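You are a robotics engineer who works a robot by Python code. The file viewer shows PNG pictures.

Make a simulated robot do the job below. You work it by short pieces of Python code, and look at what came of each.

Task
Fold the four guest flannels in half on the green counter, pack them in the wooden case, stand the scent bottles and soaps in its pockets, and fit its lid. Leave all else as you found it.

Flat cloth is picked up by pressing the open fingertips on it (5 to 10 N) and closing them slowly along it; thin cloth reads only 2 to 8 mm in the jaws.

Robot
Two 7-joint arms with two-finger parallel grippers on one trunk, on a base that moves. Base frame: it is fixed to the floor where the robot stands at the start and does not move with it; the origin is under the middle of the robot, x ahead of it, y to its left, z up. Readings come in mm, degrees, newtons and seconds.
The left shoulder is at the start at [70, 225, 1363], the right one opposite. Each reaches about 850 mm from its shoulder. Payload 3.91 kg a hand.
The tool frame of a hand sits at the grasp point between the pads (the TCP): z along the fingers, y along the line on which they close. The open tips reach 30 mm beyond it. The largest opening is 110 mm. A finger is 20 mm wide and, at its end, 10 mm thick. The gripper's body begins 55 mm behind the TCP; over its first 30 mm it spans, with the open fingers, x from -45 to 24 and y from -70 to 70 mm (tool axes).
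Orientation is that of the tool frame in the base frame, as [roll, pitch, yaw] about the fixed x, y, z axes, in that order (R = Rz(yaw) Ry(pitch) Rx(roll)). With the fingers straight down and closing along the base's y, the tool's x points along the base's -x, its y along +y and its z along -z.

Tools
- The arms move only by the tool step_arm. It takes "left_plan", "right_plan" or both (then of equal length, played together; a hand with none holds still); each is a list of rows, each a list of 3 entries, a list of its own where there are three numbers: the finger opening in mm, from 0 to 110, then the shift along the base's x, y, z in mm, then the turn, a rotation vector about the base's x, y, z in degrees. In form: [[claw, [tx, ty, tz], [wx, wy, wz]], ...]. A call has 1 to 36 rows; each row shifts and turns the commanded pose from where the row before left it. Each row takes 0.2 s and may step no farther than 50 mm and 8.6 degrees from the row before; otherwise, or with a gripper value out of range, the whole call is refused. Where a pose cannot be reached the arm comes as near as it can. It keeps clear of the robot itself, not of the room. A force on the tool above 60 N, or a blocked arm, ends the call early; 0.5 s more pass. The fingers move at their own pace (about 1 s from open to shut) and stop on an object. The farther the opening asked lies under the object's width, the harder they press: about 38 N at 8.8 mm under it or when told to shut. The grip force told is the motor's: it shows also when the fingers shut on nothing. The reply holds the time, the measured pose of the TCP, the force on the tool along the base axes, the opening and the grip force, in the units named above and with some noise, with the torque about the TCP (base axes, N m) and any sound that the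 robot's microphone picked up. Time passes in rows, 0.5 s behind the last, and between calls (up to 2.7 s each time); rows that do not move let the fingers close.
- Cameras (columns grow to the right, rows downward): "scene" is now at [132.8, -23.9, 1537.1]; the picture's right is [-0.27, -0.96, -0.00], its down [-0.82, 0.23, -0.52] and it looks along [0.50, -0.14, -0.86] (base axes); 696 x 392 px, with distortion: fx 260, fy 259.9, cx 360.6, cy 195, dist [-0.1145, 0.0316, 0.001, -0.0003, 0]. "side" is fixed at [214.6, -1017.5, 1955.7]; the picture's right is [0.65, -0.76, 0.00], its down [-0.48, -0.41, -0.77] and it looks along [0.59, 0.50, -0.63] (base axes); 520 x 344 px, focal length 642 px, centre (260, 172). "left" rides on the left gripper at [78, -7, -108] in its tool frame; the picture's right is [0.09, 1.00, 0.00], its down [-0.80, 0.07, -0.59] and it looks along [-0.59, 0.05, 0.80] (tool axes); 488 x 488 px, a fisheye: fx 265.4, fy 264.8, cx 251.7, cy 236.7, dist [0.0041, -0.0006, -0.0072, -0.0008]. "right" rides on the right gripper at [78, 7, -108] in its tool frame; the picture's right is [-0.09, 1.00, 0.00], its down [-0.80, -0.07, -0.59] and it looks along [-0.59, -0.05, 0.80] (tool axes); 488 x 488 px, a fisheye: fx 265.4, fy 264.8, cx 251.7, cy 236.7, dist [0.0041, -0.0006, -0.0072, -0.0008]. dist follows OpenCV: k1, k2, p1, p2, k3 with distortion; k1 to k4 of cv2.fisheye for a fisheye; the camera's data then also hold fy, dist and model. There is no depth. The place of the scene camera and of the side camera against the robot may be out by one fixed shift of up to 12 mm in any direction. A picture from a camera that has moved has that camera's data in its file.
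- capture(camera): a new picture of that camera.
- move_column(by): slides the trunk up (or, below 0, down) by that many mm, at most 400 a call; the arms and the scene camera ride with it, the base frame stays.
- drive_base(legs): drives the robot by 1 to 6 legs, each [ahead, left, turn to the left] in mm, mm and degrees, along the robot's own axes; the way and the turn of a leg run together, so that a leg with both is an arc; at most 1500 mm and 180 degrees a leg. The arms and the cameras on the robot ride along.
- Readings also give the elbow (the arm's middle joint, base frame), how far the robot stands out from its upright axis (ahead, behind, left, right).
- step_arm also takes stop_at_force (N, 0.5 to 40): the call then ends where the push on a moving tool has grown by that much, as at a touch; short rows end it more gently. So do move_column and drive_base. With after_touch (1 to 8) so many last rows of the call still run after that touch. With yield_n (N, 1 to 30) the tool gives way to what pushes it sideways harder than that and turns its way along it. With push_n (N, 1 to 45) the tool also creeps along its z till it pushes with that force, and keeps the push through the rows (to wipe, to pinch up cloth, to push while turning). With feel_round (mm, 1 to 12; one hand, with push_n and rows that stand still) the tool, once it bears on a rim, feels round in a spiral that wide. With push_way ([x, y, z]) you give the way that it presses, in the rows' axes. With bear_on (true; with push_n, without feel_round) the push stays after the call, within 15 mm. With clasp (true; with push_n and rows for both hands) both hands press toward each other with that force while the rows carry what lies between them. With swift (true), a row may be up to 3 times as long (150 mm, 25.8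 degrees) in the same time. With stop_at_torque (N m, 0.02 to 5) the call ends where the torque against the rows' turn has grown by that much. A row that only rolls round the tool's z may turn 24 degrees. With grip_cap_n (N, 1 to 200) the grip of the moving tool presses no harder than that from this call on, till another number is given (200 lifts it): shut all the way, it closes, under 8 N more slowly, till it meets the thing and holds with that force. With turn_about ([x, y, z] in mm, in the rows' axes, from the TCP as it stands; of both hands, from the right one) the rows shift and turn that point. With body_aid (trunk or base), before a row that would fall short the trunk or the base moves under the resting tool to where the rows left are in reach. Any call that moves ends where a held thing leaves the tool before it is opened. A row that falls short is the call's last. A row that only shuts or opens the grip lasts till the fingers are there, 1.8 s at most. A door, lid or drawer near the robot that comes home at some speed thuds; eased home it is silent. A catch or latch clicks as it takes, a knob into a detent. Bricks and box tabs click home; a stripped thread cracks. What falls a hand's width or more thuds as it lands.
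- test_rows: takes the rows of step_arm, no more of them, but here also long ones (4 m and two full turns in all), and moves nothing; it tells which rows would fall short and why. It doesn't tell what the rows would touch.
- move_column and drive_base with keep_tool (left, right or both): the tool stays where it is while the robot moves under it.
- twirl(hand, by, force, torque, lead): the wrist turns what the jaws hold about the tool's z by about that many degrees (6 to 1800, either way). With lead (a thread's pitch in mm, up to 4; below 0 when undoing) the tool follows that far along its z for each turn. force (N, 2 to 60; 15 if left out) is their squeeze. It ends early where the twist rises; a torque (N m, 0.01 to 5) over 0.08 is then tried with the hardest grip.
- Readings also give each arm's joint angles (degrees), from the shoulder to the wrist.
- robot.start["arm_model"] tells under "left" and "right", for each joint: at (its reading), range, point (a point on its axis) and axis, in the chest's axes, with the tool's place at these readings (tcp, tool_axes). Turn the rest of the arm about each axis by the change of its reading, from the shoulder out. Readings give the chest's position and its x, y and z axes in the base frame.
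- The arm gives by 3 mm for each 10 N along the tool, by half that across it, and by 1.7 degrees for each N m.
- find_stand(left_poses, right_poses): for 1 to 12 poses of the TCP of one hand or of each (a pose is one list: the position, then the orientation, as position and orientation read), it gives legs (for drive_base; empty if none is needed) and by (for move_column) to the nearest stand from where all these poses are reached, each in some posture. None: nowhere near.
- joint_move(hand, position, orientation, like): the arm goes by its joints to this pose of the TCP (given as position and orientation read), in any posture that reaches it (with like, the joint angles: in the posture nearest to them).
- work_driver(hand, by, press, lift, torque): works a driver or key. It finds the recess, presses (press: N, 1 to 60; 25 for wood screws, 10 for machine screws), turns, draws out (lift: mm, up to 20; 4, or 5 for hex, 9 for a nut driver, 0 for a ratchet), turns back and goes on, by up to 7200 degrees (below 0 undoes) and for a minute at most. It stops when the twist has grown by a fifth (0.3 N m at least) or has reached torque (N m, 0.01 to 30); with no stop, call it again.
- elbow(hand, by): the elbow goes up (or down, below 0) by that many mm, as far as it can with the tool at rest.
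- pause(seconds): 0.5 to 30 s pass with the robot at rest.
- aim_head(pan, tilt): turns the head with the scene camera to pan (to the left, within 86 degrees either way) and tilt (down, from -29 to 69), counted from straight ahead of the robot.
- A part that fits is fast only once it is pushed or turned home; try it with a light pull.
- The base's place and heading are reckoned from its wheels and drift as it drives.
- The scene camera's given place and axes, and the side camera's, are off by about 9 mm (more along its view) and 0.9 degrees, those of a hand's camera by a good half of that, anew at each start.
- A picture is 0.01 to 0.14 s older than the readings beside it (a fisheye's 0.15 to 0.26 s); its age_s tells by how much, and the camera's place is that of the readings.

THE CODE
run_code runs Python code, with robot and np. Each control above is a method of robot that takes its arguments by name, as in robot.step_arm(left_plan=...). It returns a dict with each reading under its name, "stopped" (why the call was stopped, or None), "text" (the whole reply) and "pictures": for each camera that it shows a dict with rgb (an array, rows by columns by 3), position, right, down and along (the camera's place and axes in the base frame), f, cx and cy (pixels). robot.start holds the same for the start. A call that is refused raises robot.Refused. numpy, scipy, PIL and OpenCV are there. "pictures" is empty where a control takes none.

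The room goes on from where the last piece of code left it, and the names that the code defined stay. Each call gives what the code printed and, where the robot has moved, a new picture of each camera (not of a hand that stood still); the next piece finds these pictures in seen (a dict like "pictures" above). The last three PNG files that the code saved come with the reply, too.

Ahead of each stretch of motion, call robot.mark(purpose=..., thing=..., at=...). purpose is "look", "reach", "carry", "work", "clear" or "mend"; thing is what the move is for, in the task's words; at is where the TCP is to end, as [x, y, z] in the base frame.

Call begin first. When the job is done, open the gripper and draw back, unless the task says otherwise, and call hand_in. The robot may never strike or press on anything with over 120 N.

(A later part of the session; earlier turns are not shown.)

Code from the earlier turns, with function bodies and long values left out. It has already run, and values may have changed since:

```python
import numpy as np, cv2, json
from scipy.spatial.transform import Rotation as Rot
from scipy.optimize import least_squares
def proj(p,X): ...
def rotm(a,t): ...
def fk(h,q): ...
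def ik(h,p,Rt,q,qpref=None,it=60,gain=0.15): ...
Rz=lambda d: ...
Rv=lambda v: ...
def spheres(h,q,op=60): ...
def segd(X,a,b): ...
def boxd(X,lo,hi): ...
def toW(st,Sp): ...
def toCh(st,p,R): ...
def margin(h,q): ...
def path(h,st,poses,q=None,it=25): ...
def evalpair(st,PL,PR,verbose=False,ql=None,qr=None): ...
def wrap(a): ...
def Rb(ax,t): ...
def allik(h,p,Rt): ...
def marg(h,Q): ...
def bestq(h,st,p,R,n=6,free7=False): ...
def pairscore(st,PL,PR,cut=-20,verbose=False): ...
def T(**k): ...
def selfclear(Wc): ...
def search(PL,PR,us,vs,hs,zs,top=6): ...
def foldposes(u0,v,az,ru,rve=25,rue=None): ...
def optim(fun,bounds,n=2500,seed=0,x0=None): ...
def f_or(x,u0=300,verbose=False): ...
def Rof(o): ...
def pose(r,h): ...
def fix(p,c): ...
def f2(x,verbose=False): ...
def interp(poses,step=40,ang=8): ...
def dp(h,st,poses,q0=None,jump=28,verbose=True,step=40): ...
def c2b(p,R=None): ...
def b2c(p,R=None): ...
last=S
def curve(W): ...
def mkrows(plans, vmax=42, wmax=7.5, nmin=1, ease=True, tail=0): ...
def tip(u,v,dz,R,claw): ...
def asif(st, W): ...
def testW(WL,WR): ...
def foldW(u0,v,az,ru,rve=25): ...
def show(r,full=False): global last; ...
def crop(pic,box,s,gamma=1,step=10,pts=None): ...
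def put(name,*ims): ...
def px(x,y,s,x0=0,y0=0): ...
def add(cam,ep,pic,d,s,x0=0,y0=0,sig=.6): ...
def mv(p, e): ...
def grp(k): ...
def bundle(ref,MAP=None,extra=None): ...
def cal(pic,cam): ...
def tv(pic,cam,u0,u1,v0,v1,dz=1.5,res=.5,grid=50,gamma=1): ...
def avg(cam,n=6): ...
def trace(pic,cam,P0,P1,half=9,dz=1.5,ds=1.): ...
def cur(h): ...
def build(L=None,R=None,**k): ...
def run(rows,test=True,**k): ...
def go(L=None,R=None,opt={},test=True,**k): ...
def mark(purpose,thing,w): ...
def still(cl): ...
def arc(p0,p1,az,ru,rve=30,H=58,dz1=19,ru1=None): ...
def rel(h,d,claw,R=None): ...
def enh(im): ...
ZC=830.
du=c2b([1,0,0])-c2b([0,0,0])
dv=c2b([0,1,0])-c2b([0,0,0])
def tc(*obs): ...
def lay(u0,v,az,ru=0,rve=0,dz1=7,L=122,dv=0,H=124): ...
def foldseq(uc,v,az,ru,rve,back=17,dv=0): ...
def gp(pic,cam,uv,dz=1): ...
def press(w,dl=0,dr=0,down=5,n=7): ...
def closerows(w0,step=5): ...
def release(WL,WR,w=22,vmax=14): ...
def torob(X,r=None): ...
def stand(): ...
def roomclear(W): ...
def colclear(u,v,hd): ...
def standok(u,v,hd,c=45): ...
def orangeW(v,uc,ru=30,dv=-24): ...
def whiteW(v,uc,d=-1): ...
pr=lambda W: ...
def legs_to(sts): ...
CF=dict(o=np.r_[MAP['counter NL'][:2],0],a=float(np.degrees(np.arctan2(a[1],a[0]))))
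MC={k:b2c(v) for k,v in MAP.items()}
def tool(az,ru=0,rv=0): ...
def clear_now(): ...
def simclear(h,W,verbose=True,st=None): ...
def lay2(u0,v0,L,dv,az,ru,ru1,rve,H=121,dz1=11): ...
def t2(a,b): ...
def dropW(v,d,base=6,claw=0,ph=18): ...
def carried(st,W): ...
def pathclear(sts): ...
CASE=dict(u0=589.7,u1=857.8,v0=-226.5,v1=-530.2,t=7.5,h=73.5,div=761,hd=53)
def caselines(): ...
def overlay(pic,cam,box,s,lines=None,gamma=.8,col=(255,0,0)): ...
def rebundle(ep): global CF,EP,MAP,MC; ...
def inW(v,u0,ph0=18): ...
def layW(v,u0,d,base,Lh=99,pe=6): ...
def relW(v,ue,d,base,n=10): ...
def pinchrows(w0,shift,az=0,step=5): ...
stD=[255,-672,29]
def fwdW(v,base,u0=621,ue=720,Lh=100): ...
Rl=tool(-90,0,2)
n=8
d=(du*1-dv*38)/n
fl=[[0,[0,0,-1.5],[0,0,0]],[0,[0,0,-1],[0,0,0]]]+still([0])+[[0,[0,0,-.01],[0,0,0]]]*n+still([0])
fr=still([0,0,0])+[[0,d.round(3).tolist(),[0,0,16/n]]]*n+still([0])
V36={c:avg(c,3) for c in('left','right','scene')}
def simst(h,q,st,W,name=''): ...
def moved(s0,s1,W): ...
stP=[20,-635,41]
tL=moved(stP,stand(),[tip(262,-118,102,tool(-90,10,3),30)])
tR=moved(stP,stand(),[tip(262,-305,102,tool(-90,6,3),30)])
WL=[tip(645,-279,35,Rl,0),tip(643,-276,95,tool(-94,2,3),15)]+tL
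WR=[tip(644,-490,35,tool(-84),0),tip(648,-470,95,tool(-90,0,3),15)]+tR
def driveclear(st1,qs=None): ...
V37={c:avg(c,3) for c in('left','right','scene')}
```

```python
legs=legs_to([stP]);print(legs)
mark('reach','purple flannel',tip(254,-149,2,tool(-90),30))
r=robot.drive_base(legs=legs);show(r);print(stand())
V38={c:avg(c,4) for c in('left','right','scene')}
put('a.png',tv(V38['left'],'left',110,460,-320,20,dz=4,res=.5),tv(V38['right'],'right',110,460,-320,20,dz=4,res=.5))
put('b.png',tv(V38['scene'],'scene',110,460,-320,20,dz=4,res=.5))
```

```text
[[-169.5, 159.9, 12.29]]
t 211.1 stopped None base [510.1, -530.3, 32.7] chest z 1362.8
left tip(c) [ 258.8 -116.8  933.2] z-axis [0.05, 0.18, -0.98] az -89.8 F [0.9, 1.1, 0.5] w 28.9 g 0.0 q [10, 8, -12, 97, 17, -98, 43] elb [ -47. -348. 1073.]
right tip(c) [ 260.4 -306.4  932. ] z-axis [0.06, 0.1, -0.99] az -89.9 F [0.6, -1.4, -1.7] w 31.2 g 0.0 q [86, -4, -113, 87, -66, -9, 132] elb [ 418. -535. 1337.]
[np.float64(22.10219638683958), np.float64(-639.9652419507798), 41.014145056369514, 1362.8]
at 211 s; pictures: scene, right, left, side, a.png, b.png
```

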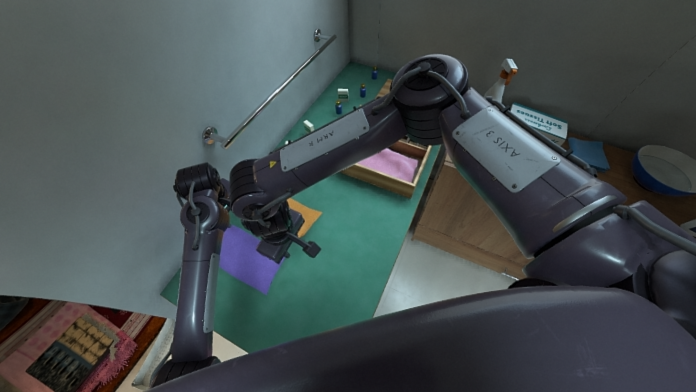

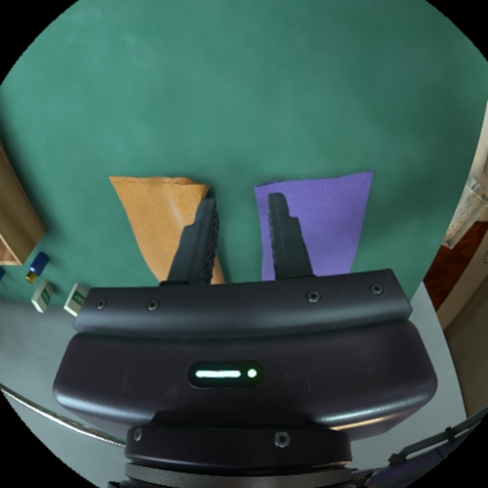

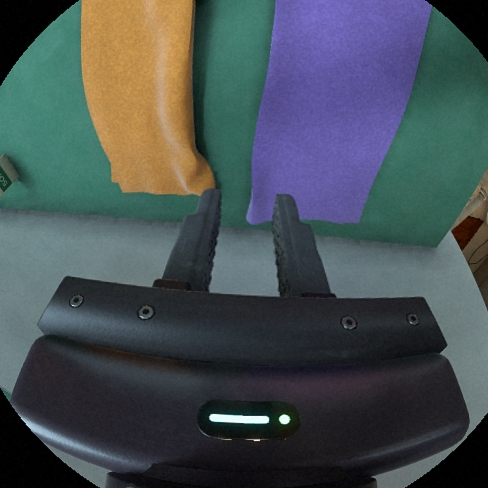

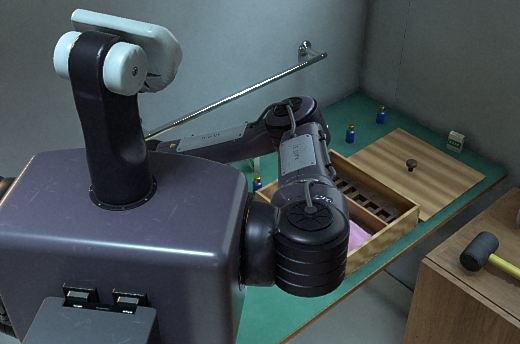

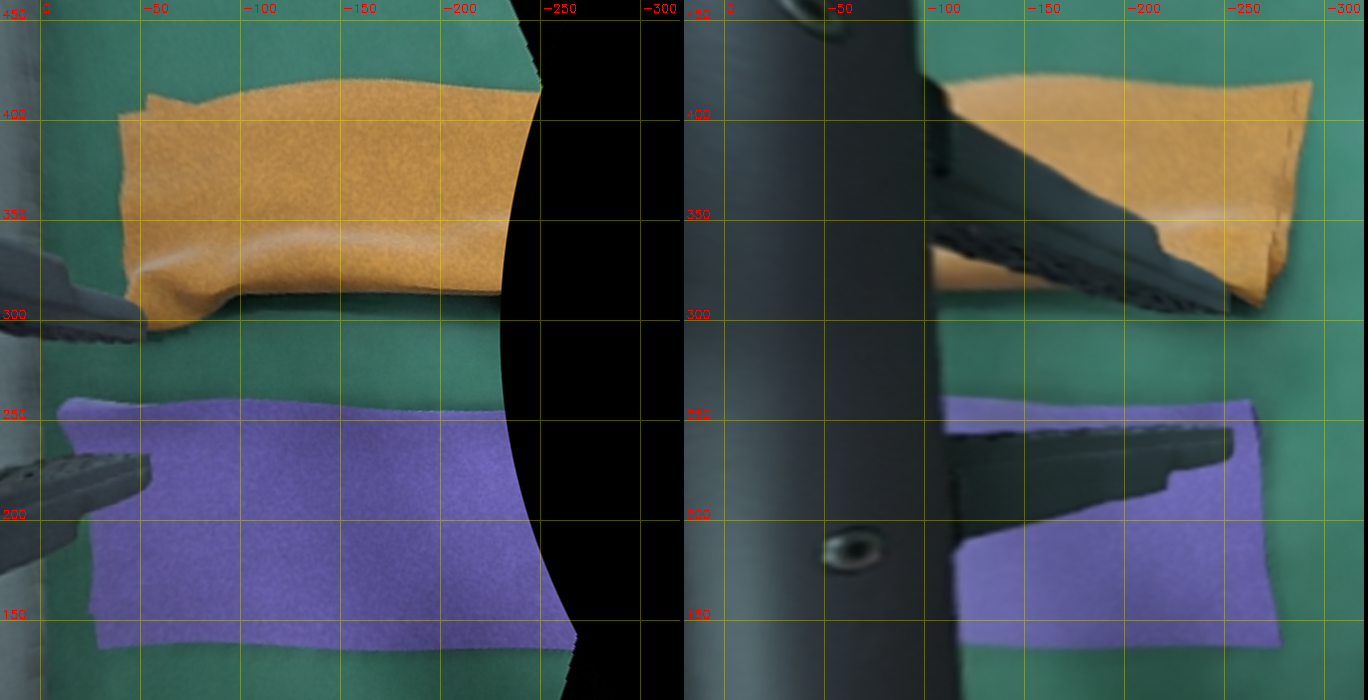

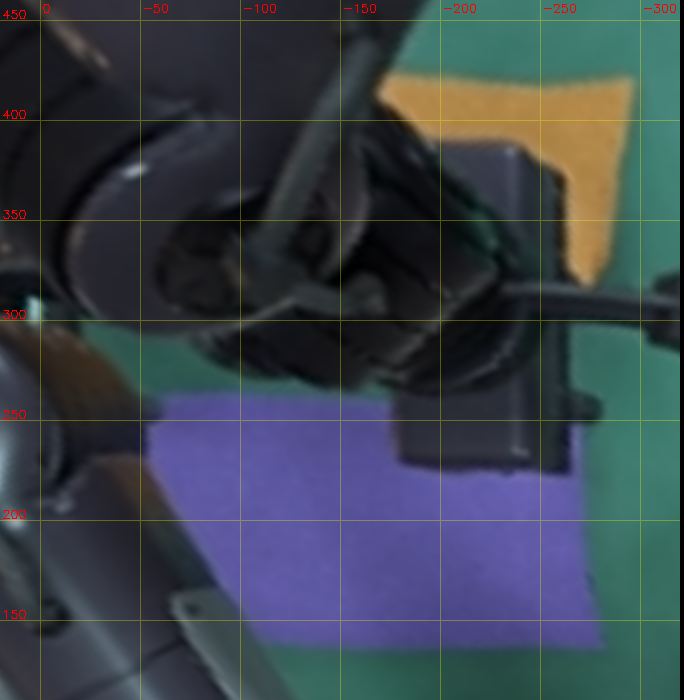

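```python
ruL,ruR=14,10
RL=tool(-90,ruL,-3);RR=tool(-90,ruR,-3)
WL=[tip(253,-68,50,tool(-90,ruL,-1),30),tip(249,-56,20,RL,30),tip(249,-55,6,RL,30)]
WR=[tip(252,-252,50,tool(-90,ruR,-1),30),tip(248,-238,20,RR,30),tip(248,-237,6,RR,30)]
simclear('left',WL);simclear('right',WR)
def fwdW(v,base,u0=621,ue=720,Lh=100,ru=0):
    t=lambda p:tool(-90,ru,p)
    return [tip(u0-14,v,186,t(18),0),tip(u0+3,v,165,t(15),0),tip(u0,v,base+Lh+19,t(10),0),tip(u0+1,v,base+Lh+3,t(8),0),
            tip(u0+20,v,base+Lh-10,t(5),0),tip(u0+52,v,base+Lh*.58,t(1),0),tip(ue-13,v,base+22,t(-4),0),tip(ue,v,base+11,t(-4),0)]
for h,W,v,ru in(('left',WL,-287,ruL),('right',WR,-469,ruR)):
    q=simst(h,last[h+'_joint angles'],stand(),[cur(h)]+W+[tip(232,W[-1][0][1]-20,125,tool(-90,ru,10),0)]+carried(stD,[tip(580,v,188,tool(-90,ru,18),0)]))
    simst(h,q,stD,[tip(580,v,188,tool(-90,ru,18),0)]+fwdW(v,13,ru=ru))
mark('reach','purple flannel',WL[-1])
r=go(WL,WR,vmax=25)
if r:
    r=press(30,0,0,down=3,n=5)
```

```text
left wall,rail,back,counter [ 31.  64. 906.  84.] err 0.0 q [ 17.   9. -11.  71.  15. -82.  43.]
right wall,rail,back,counter [205. 184. 769.  85.] err 0.0 q [  70.  -14. -116.   55.  -52.   -5.  112.]
 left wall,rail,back,counter [ 31.  64. 906.  84.] err 0.0 marg -11.0 q [  2.  17. -23. 122.  24. -99.  61.]
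 left wall,rail,back,counter [258. 188. 434. 101.] err 0.0 marg -11.0 q [ 36.  -6. -30.  48.  19. -85.  70.]
 right wall,rail,back,counter [205. 184. 726.  85.] err 0.0 marg 3.0 q [  93.    7. -106.  113.  -81.  -22.  138.]
 right wall,rail,back,counter [434. 364. 434. 102.] err 0.0 marg 4.0 q [  71.   20. -103.   70.  -56.   -4.   78.]
rows 6
t 212.7 stopped None base [510.2, -530.3, 32.7] chest z 1362.9
left tip(c) [250.9 -55.7 837.9] z-axis [-0.05, 0.24, -0.97] az -90.1 F [0.5, -0.2, 0.7] w 28.9 g 0.0 q [16, 9, -12, 74, 16, -82, 43] elb [ -27. -324. 1083.]
right tip(c) [ 248.5 -237.   836.8] z-axis [-0.05, 0.18, -0.98] az -89.9 F [-1.6, 0.3, -0.2] w 31.2 g 0.0 q [72, -13, -118, 59, -50, -5, 116] elb [ 370. -518. 1268.]
  > left joints allow a turn about the tool's z of: [360.0, -70.0]
  > right joints allow a turn about the tool's z of: [110.0, -70.0]
t 214.2 stopped None base [510.2, -530.3, 32.7] chest z 1362.8
left tip(c) [250.7 -55.5 833.6] z-axis [-0.05, 0.24, -0.97] az -90.1 F [0.3, 1.9, 4.1] w 28.9 g 0.1 q [16, 9, -12, 73, 16, -82, 43] elb [ -25. -325. 1083.]
right tip(c) [ 249.6 -236.9  833.1] z-axis [-0.05, 0.18, -0.98] az -90.0 F [1.3, -1.6, 6.3] w 31.0 g 0.0 q [72, -14, -118, 58, -50, -5, 115] elb [ 368. -517. 1265.]
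  > left joints allow a turn about the tool's z of: [360.0, -70.0]
  > right joints allow a turn about the tool's z of: [120.0, -60.0]
at 214 s; pictures: scene, right, left, side
```

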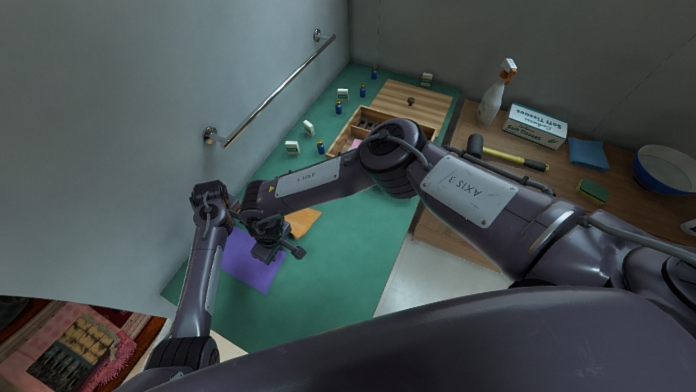

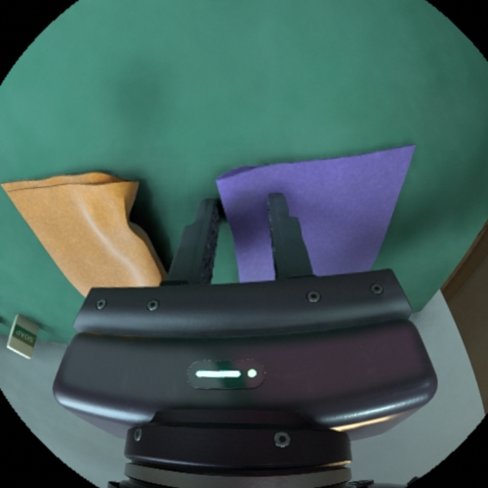

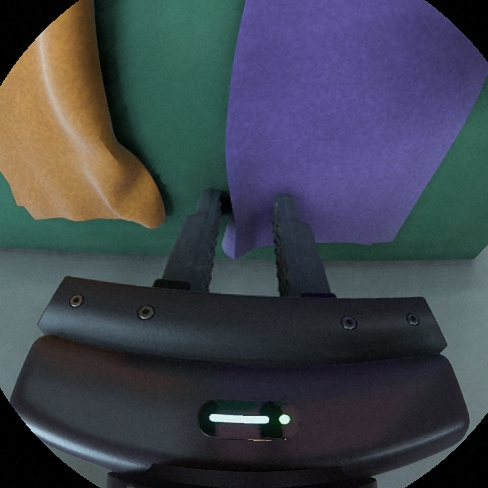

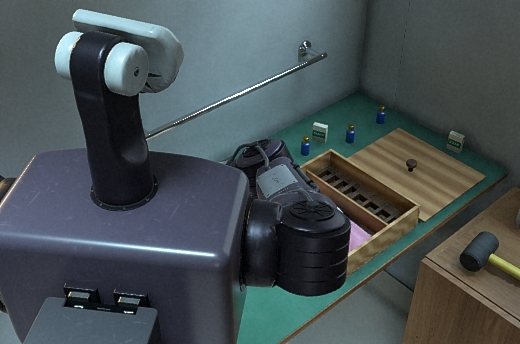

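```python
mark('reach','purple flannel',tip(238,-55,1.5,RL,0))
r=run(dict(left_plan=pinchrows(30,-12),right_plan=pinchrows(30,-12)),test=False,push_n=5,push_way=[0,0,-1])
print([k for k in r.keys()])
put('a.png',crop(robot.capture(camera='left')['pictures']['left'],(140,60,440,300),3,.8),crop(robot.capture(camera='right')['pictures']['right'],(140,60,440,300),3,.8))
```

```text
t 217.2 stopped None base [510.1, -530.3, 32.7] chest z 1362.9
left tip(c) [240.8 -55.8 834.1] z-axis [-0.05, 0.24, -0.97] az -89.9 F [4.1, 1.4, 4.2] w 2.8 g 4.3 q [14, 9, -10, 75, 16, -82, 42] elb [ -34. -330. 1080.]
right tip(c) [ 239.  -237.2  833.6] z-axis [-0.05, 0.17, -0.98] az -89.8 F [2.5, -2.7, 5.6] w 2.2 g 38.0 q [72, -15, -118, 58, -51, -6, 116] elb [ 362. -515. 1263.]
  > left joints allow a turn about the tool's z of: [360.0, -70.0]
  > right joints allow a turn about the tool's z of: [110.0, -50.0]
['stopped', 'text', 'time_s', 'left_position', 'left_orientation', 'left_contact_force', 'left_mean force', 'left_torque', 'left_gripper_width', 'left_grip_force', 'left_joint angles', 'left_elbow', 'right_position', 'right_orientation', 'right_contact_force', 'right_mean force', 'right_torque', 'right_gripper_width', 'right_grip_force', 'right_joint angles', 'right_elbow', "left joints allow a turn about the tool's z of", "right joints allow a turn about the tool's z of", 'trunk travel left (down, up)', 'robot x, y, heading', 'stands out', 'chest position', 'chest axes', 'head pan, tilt', 'pictures']
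at 217 s; pictures: scene, right, left, side, a.png
```

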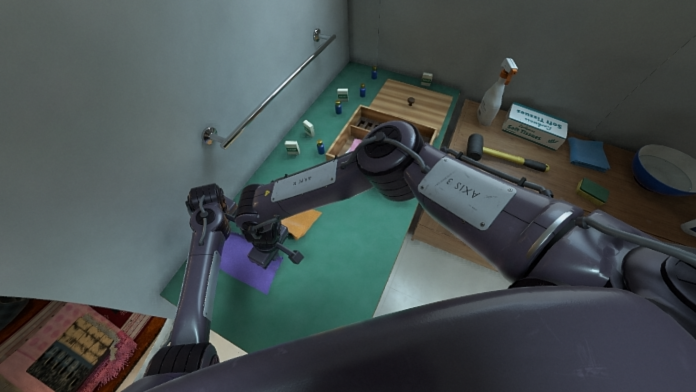

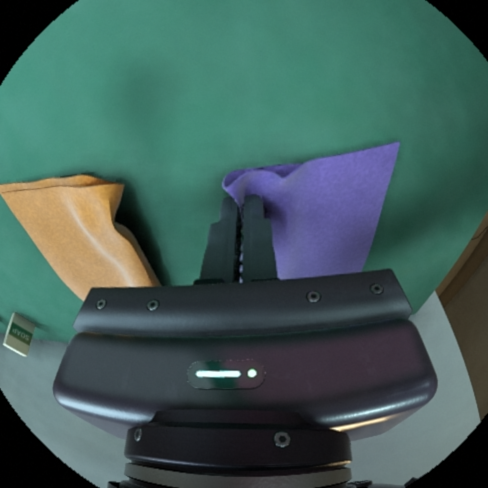

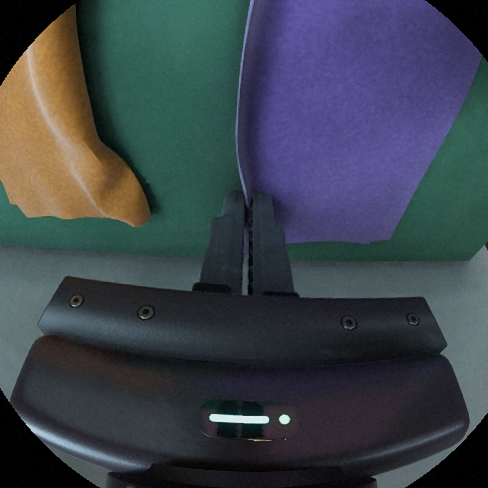

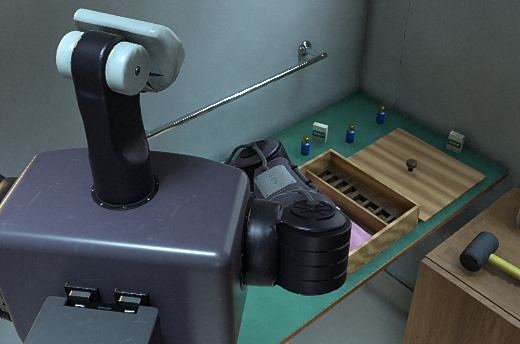

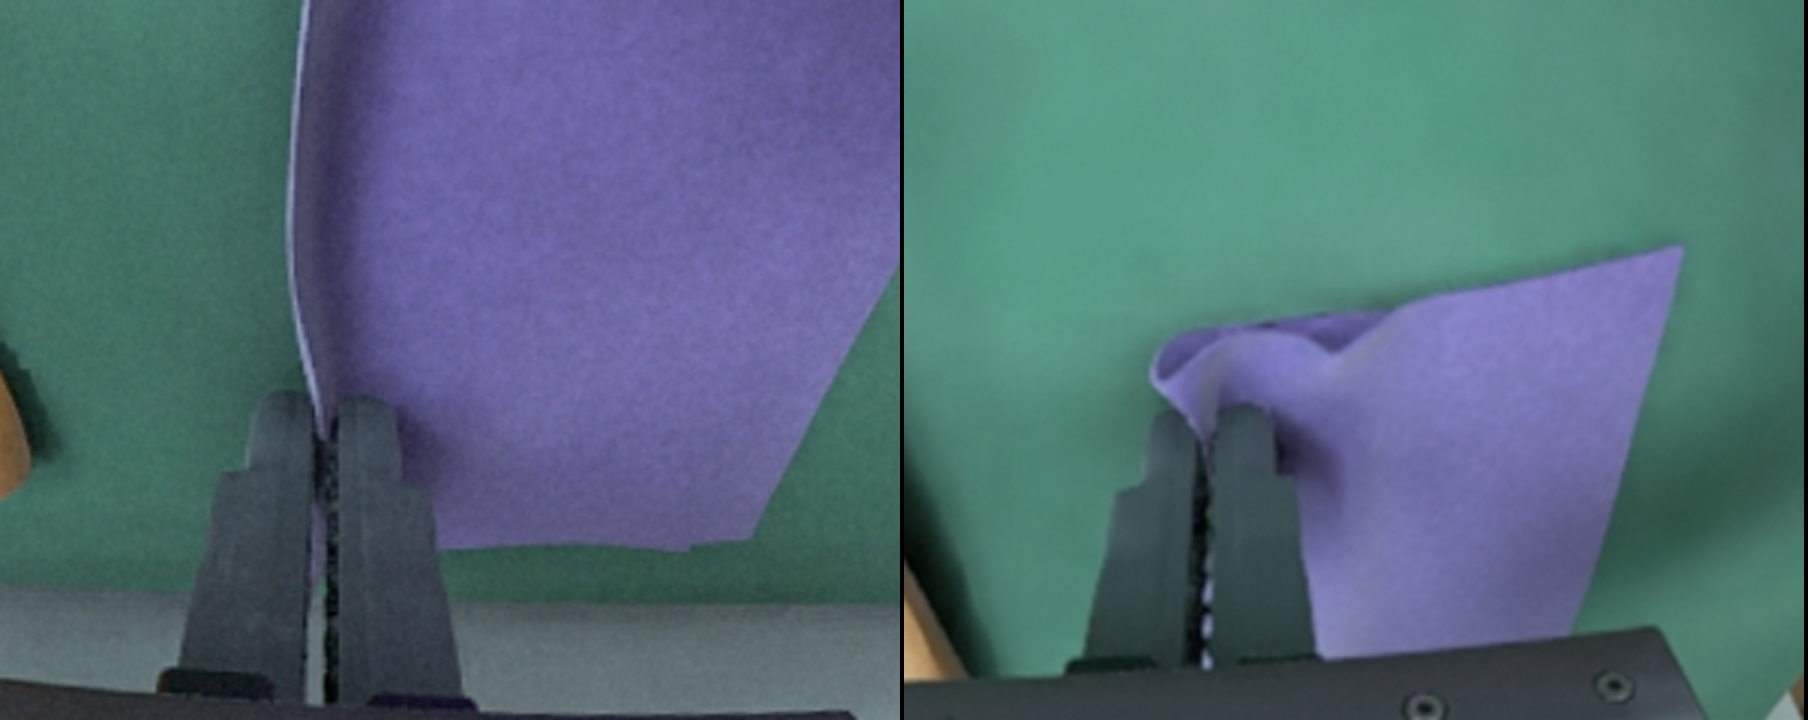

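```python
cL=carried(stD,[tip(580,-287,190,tool(-90,ruL,18),0)]);cR=carried(stD,[tip(580,-468.5,190,tool(-90,ruR,18),0)])
print(cL[0][0],cR[0][0])
WL=[tip(239,-55.5,10,RL,0),tip(226,-58,60,tool(-90,ruL,2),0),tip(226,-80,122,tool(-89,ruL,9),0)]
WR=[tip(238,-237,10,RR,0),tip(226,-239.5,60,tool(-90,ruR,2),0),tip(229,-261.5,122,tool(-89,ruR,9),0)]
mid=lambda a,b:((a[0]+b[0])/2+[0,0,18],Rot.from_matrix([a[1],b[1]]).mean().as_matrix(),0)
WL+=[mid(WL[-1],cL[0])]+cL;WR+=[mid(WR[-1],cR[0])]+cR
print([np.linalg.norm((a[0]+30*a[1][:,2])-(b[0]+30*b[1][:,2])).round(1) for a,b in zip(WL,WR)])
simclear('left',WL);simclear('right',WR)
mark('carry','purple flannel',WL[-1])
r=go(WL,WR,vmax=26,tail=2)
print(driveclear(stD),pathclear([stD]))
```

```text
[ 252.2 -204.4 1050.1] [ 289.6 -380.  1049.8]
[np.float64(181.5), np.float64(181.5), np.float64(181.5), np.float64(180.7), np.float64(181.5)]
left wall,rail,back,counter [ 31.  83. 915.  80.] err 0.0 q [  2.  16. -22. 122.  22. -99.  63.]
right wall,rail,back,counter [205. 183. 726.  81.] err 0.0 q [  93.    7. -105.  113.  -82.  -22.  138.]
rows 15
t 220.3 stopped None base [510.2, -530.3, 32.7] chest z 1362.7
left tip(c) [ 257.4 -195.1 1018.7] z-axis [0.24, 0.29, -0.93] az -78.0 F [0.4, 2.6, -0.1] w 2.2 g 38.4 q [1, 17, -23, 124, 22, -100, 64] elb [-111. -346. 1074.]
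right tip(c) [ 296.  -372.6 1020.1] z-axis [0.26, 0.22, -0.94] az -78.2 F [-1.6, 0.3, -2.5] w 2.2 g 37.9 q [102, 3, -112, 116, -73, -17, 143] elb [ 443. -566. 1421.]
  > left joints allow a turn about the tool's z of: [50.0, -130.0]
  > right joints allow a turn about the tool's z of: [30.0, -220.0]
{'left': array([178., 143., 622., 189.]), 'right': array([347., 291., 503., 252.])} 59
at 220 s; pictures: scene, right, left, side
```

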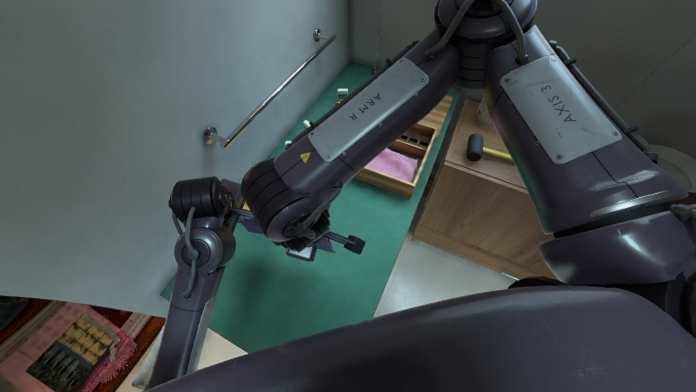

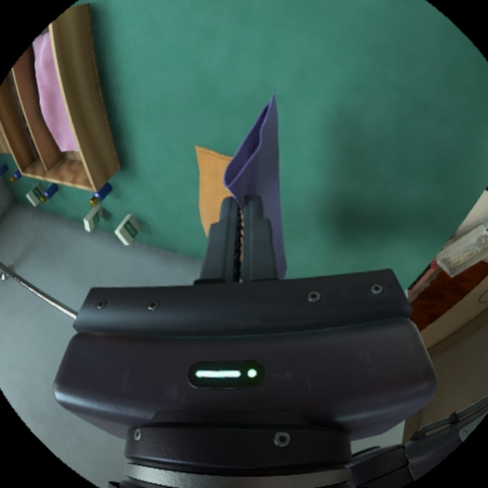

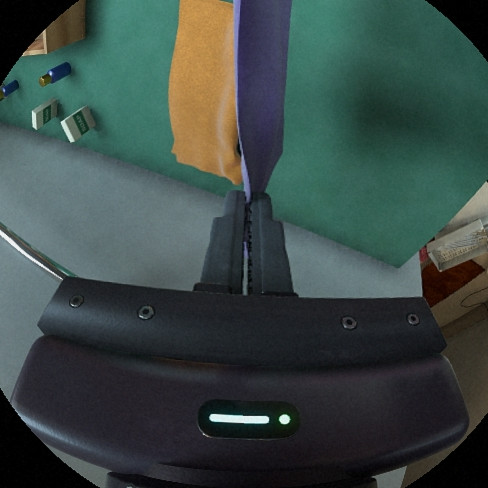

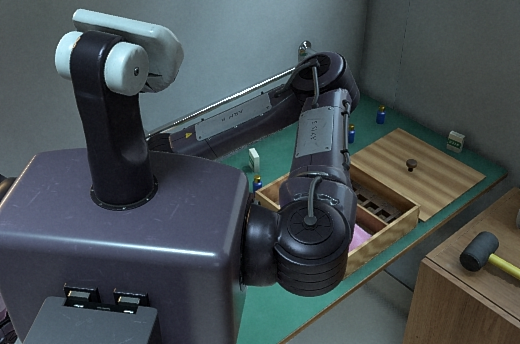

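```python
legs=legs_to([stD]);print(legs)
robot.mark(purpose='carry',thing='purple flannel',at=c2b([580,-378,ZC+216]).round().tolist())
r=robot.drive_base(legs=legs);show(r);print(stand())
V39={c:avg(c,4) for c in('left','right','scene')}
put('a.png',overlay(V39['left'],'left',(0,0,488,320),2),overlay(V39['right'],'right',(0,0,488,320),2))
```

```text
[[172.6, -160.1, -12.01]]
t 222.8 stopped None base [731.3, -591.4, 21.1] chest z 1362.7
left tip(c) [ 574.4 -283.1 1018.7] z-axis [0.3, 0.23, -0.93] az -89.7 F [0.3, 2.0, 0.5] w 2.2 g 38.4 q [1, 17, -23, 124, 22, -100, 64] elb [ 182. -356. 1074.]
right tip(c) [ 576.1 -465.5 1019. ] z-axis [0.3, 0.17, -0.94] az -89.9 F [0.1, -0.2, -0.3] w 2.2 g 38.5 q [102, 3, -112, 116, -73, -17, 143] elb [ 679. -684. 1420.]
[np.float64(249.8125009081021), np.float64(-668.4374602492172), 29.414145056369517, 1362.7]
at 224 s; pictures: scene, right, left, side, a.png
```

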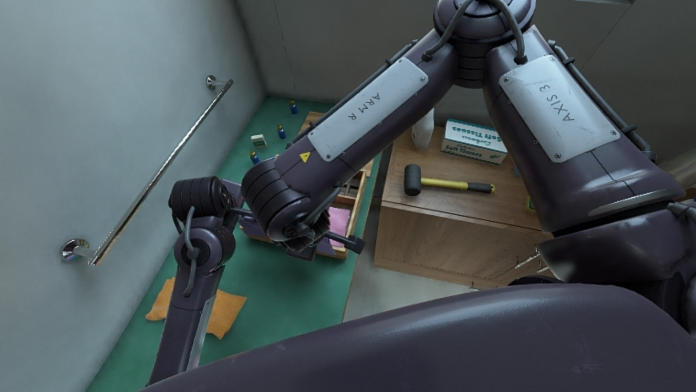

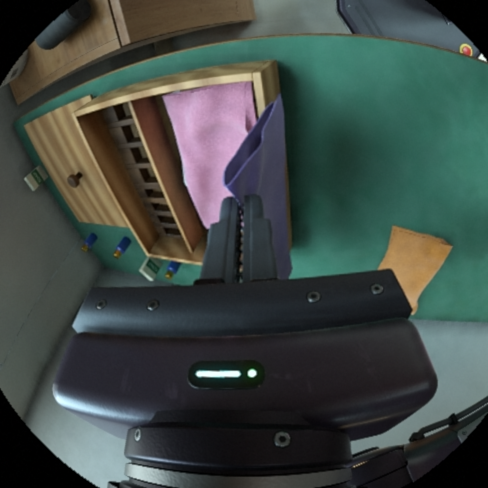

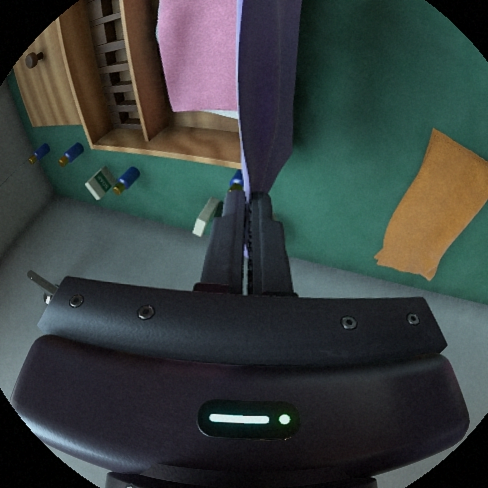

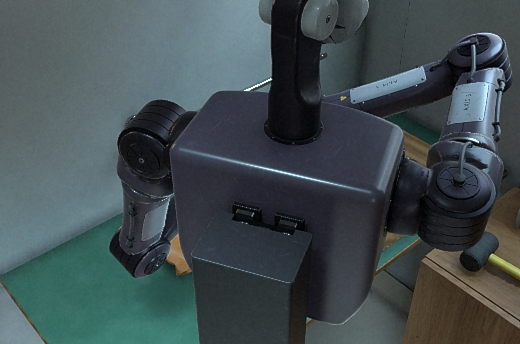

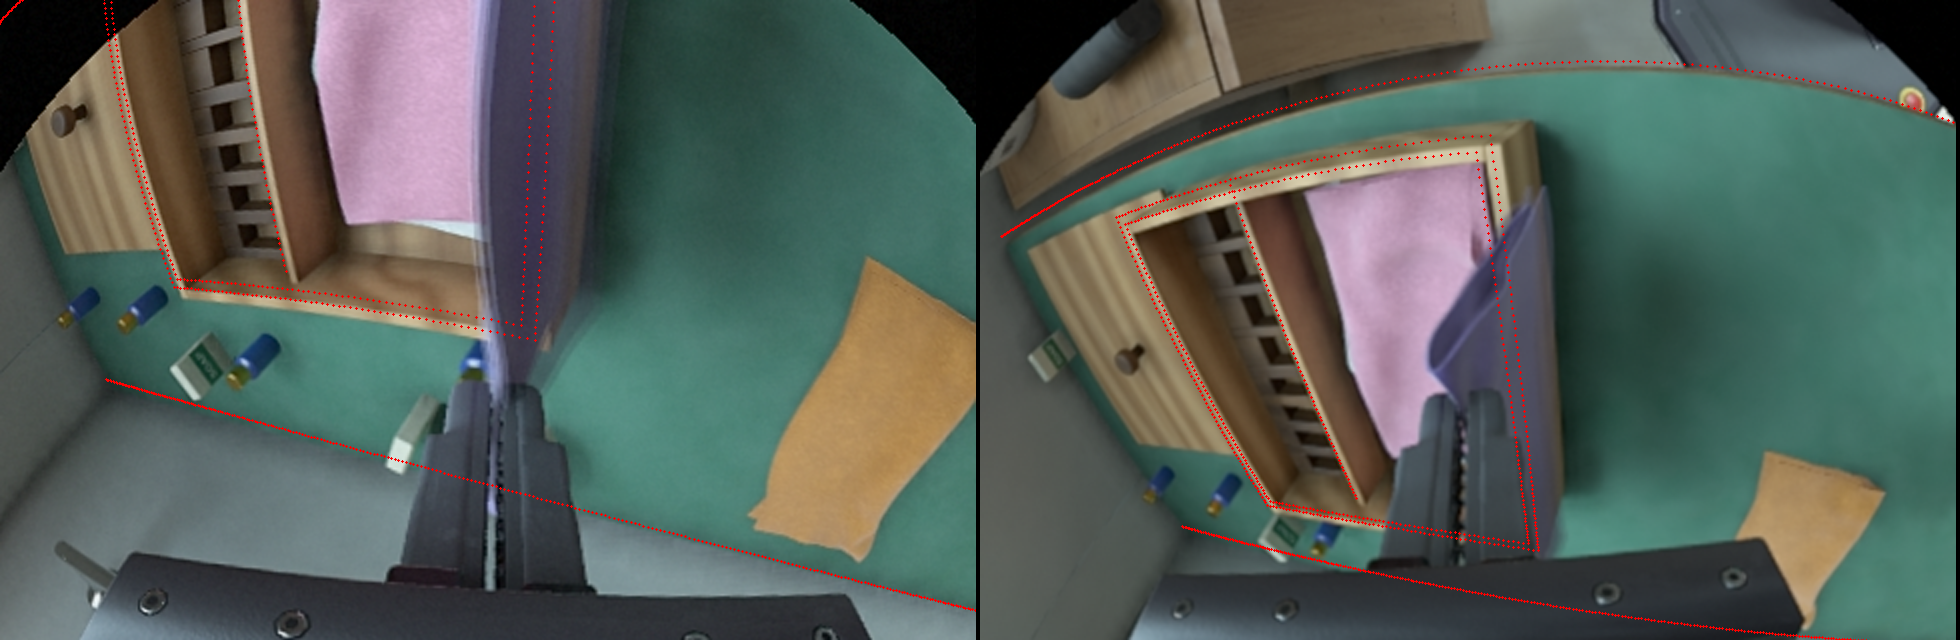

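```python
print(CASE);print({k:v.round(1) for k,v in MC.items() if k.startswith('case')})
def cornercrops(V,pts,hw=14,s=10):
    ims=[];info=[]
    for cam,P in pts:
        uv=proj(cal(V[cam],cam),c2b(np.array([P],float)+[0,0,ZC]))[0];x0,y0=int(uv[0])-hw,int(uv[1])-hw
        im=crop(V[cam],(x0,y0,x0+2*hw,y0+2*hw),s,.8).copy();cv2.circle(im,(int((uv[0]-x0+.5)*s),int((uv[1]-y0+.5)*s)),3,(255,0,0),-1);ims.append(im);info.append((cam,P,x0,y0))
    put('a.png',*ims);return info
W39={c:avg(c,4) for c in('left','right')}
info=cornercrops(W39,[('left',(858,-226,73.4)),('right',(589.3,-530.4,73.4)),('right',(858,-530.4,73.4)),('right',(858,-226,73.4))]);print(info)
```

```text
{'u0': 589.7, 'u1': 857.8, 'v0': -226.5, 'v1': -530.2, 't': 7.5, 'h': 73.5, 'div': 761, 'hd': 53}
{'case FL top': array([ 859. , -225.8,  903.4]), 'case FLin top': array([ 850.2, -233.9,  903.3]), 'case FR top': array([ 857.3, -530. ,  903.3]), 'case FRin top': array([ 848.8, -521.9,  903.3]), 'case NL top': array([ 589.2, -226.2,  903.4]), 'case NR top': array([ 589.2, -530.8,  903.4]), 'case NRin top': array([ 597.5, -523.4,  903.3])}
Traceback (most recent call last):
  File "code113", line 9, in <module>
    info=cornercrops(W39,[('left',(858,-226,73.4)),('right',(589.3,-530.4,73.4)),('right',(858,-530.4,73.4)),('right',(858,-226,73.4))]);print(info)
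  File "code113", line 5, in cornercrops
    uv=proj(cal(V[cam],cam),c2b(np.array([P],float)+[0,0,ZC]))[0];x0,y0=int(uv[0])-hw,int(uv[1])-hw
                                                                            ~~^^^
IndexError: invalid index to scalar variable.
at 224 s; pictures: none, as the robot has not moved
```

```python
def pj(pic,cam,P):return np.reshape(proj(cal(pic,cam),c2b(np.array(P,float).reshape(-1,3)+[0,0,ZC])),(-1,2))
def cornercrops(V,pts,hw=14,s=12,name='a.png'):
    ims=[];info=[]
    for cam,P in pts:
        uv=pj(V[cam],cam,P)[0];x0,y0=int(uv[0])-hw,int(uv[1])-hw
        im=crop(V[cam],(x0,y0,x0+2*hw,y0+2*hw),s,.8).copy();cv2.circle(im,(int((uv[0]-x0+.5)*s),int((uv[1]-y0+.5)*s)),3,(255,0,0),-1);ims.append(im);info.append((V[cam],cam,P,x0,y0,s,2*hw*s+4))
    put(name,*ims);return info
def refit(info,picks,apply=True):
    global CF
    C0=dict(CF)
    def res(x):
        global CF
        CF=dict(o=C0['o']+[x[0],x[1],0],a=C0['a']+x[2]);out=[]
        for i,((pic,cam,P,x0,y0,s,w),pk) in enumerate(zip(info,picks)):
            if pk:out+=list(pj(pic,cam,P)[0]-[(pk[0]-i*w)/s-.5+x0,pk[1]/s-.5+y0])
        return np.r_[out,x[2]*1.5]
    s=least_squares(res,[0,0,0]);print('shift',s.x.round(2),'res',res(s.x).round(1))
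    if not apply:CF=C0
    print(CF,np.round(stand(),1))
info=cornercrops(W39,[('left',(859,-225.8,73.4)),('right',(589.2,-530.8,73.4)),('right',(857.3,-530,73.4)),('right',(859,-225.8,73.4))])
```

```text
at 224 s; pictures: a.png
```

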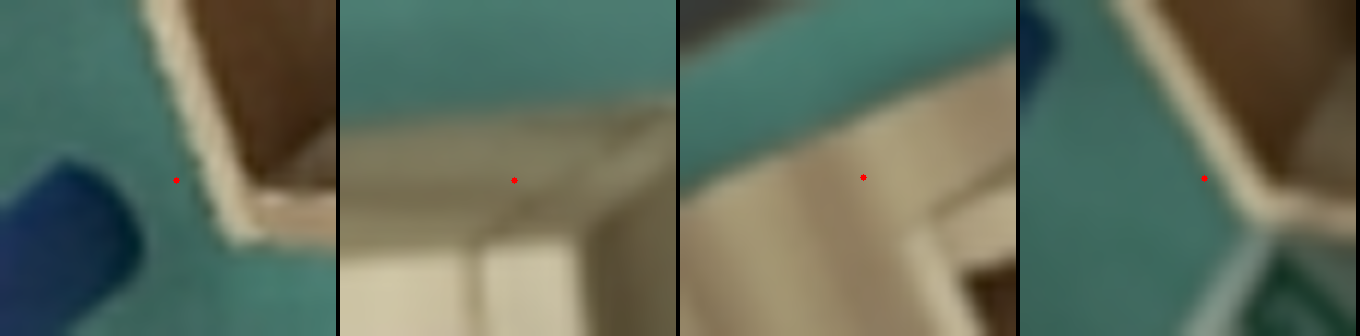

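```python
refit(info,[(224,243),(579,236),(902,233),(1246,226)])
put('a.png',overlay(W39['left'],'left',(0,0,488,320),2),overlay(W39['right'],'right',(0,0,488,320),2))
for h in('left','right'):
    p,R,c=cur(h);print(h,(p+30*R[:,2]-[0,0,ZC]).round(1))
for cam,uv in(('left',(293,150)),('left',(298,40)),('right',(281,96)),('right',(288,200))):
    print(cam,uv,[gp(W39[cam],cam,uv,dz) for dz in(85,100)])
```

```text
shift [-8.6  1.1  0.5] res [ 0.4 -0.6 -0.4  0.7  0.2 -0.4  0.7 -1.   0.8]
{'o': array([572.2, 107.2,   0. ]), 'a': np.float64(-7.784705096451358)} [ 252.3 -670.6   28.9 1362.7]
left [ 580.4 -288.3  188.7]
right [ 580.5 -470.7  189. ]
left (293, 150) [array([ 570.6, -267.8]), array([ 568.6, -276.7])]
left (298, 40) [array([ 575.1, -365.6]), array([ 572.7, -367.4])]
right (281, 96) [array([ 570.6, -510.3]), array([ 567.4, -514.9])]
right (288, 200) [array([ 572.2, -394.7]), array([ 568.9, -407.1])]
at 224 s; pictures: a.png
```

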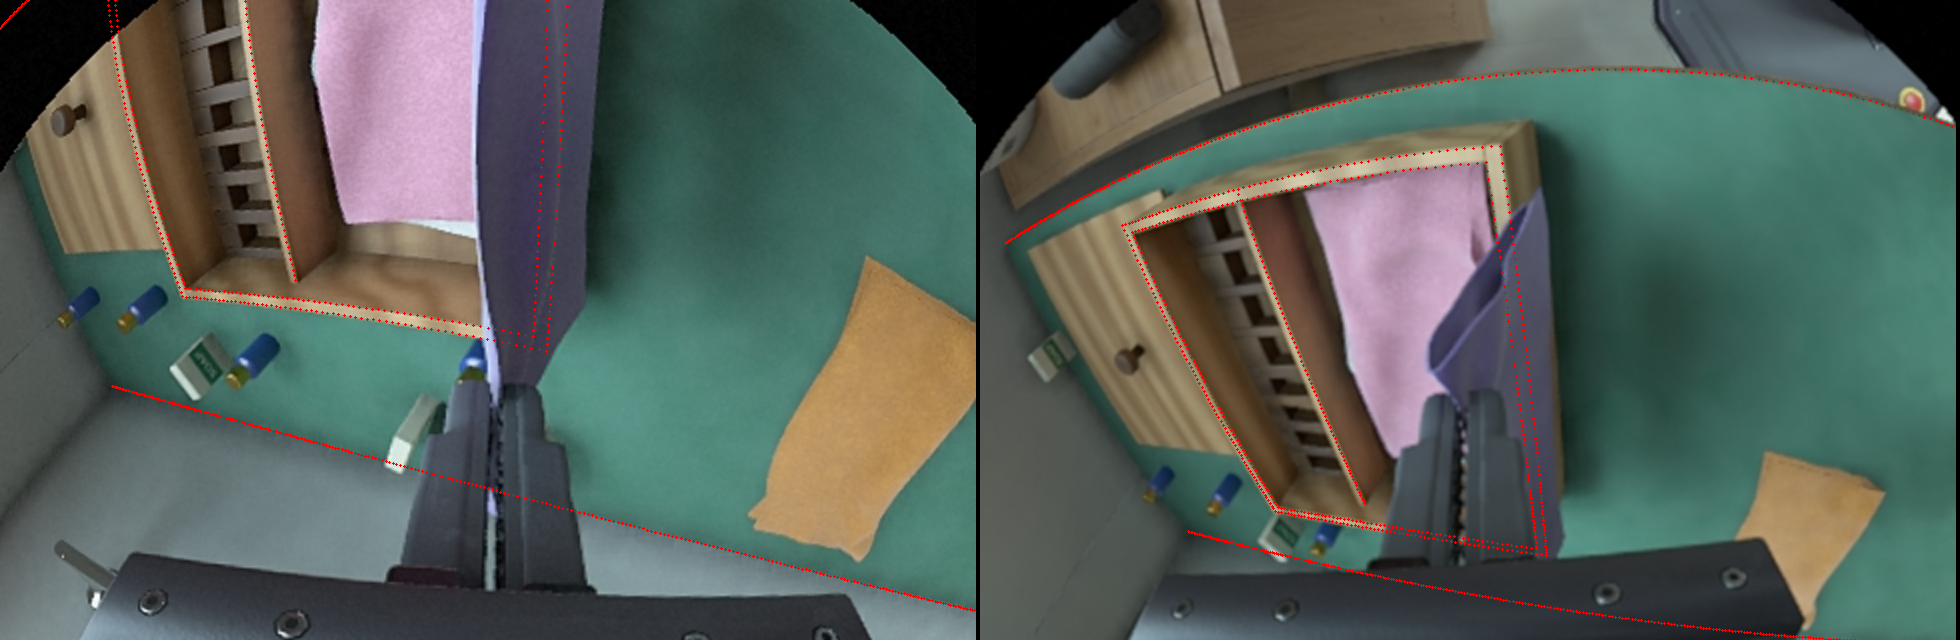

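```python
def upd():
    global du,dv
    du=c2b([1,0,0])-c2b([0,0,0]);dv=c2b([0,1,0])-c2b([0,0,0])
upd()
WL=fwdW(-285,13,ru=ruL,ue=719);WR=fwdW(-467,13,ru=ruR,ue=719)
simclear('left',WL);simclear('right',WR)
mark('carry','purple flannel',WL[-1])
r=go(WL,WR,vmax=17,tail=1)
```

```text
left wall,rail,back,counter [256. 186. 435. 101.] err 0.0 q [ 36.  -6. -30.  48.  17. -85.  72.]
right wall,rail,back,counter [432. 362. 435. 102.] err 0.0 q [  80.   16. -119.   72.  -47.    5.   87.]
rows 18
t 228.8 stopped None base [731.3, -591.4, 21.1] chest z 1359.7
left tip(c) [ 718.5 -284.8  856.4] z-axis [-0.07, 0.24, -0.97] az -89.9 F [0.8, 0.6, 0.9] w 2.2 g 38.3 q [33, -4, -31, 54, 17, -88, 72] elb [ 376. -380. 1119.]
right tip(c) [ 717.7 -466.2  855.4] z-axis [-0.07, 0.17, -0.98] az -89.8 F [-0.5, -0.6, 0.0] w 2.2 g 37.6 q [84, 15, -126, 77, -42, 6, 93] elb [ 710. -747. 1320.]
  > left joints allow a turn about the tool's z of: [360.0, -80.0]
  > right joints allow a turn about the tool's z of: [170.0, -280.0]
at 229 s; pictures: scene, right, left, side
```

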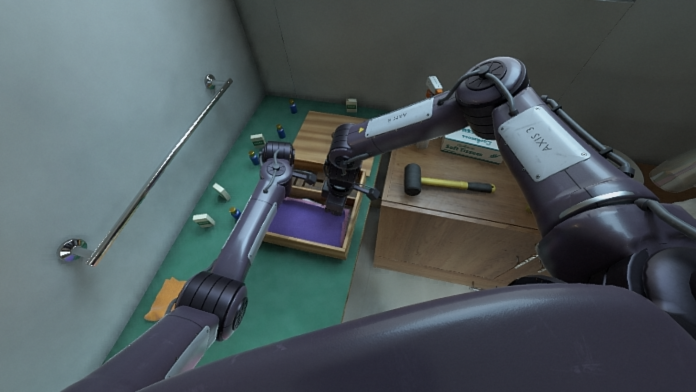

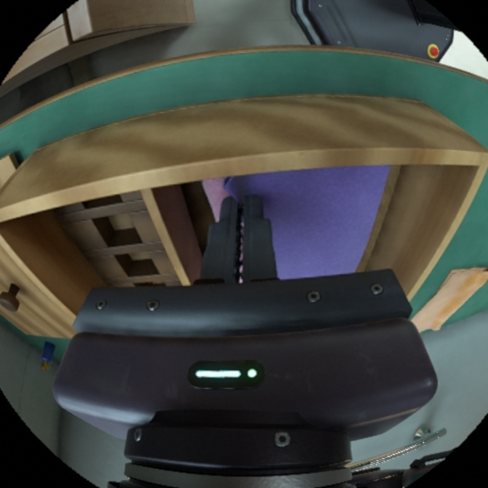

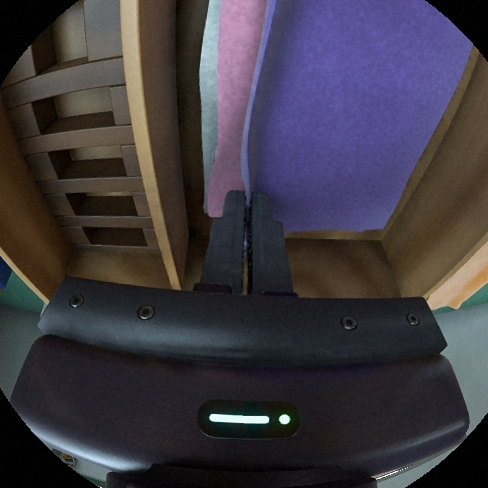

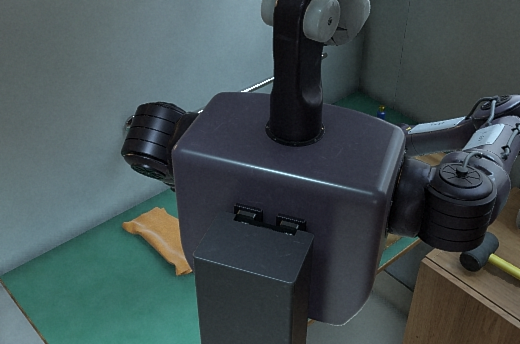

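```python
V40={c:avg(c,4) for c in('left','right','scene')}
put('b.png',crop(V40['scene'],(250,180,360,260),10,.6))
put('c.png',tv(V40['left'],'left',590,770,-530,-230,dz=15,res=.35,gamma=.6),tv(V40['right'],'right',590,770,-530,-230,dz=15,res=.35,gamma=.6))
```

```text
at 229 s; pictures: b.png, c.png
```

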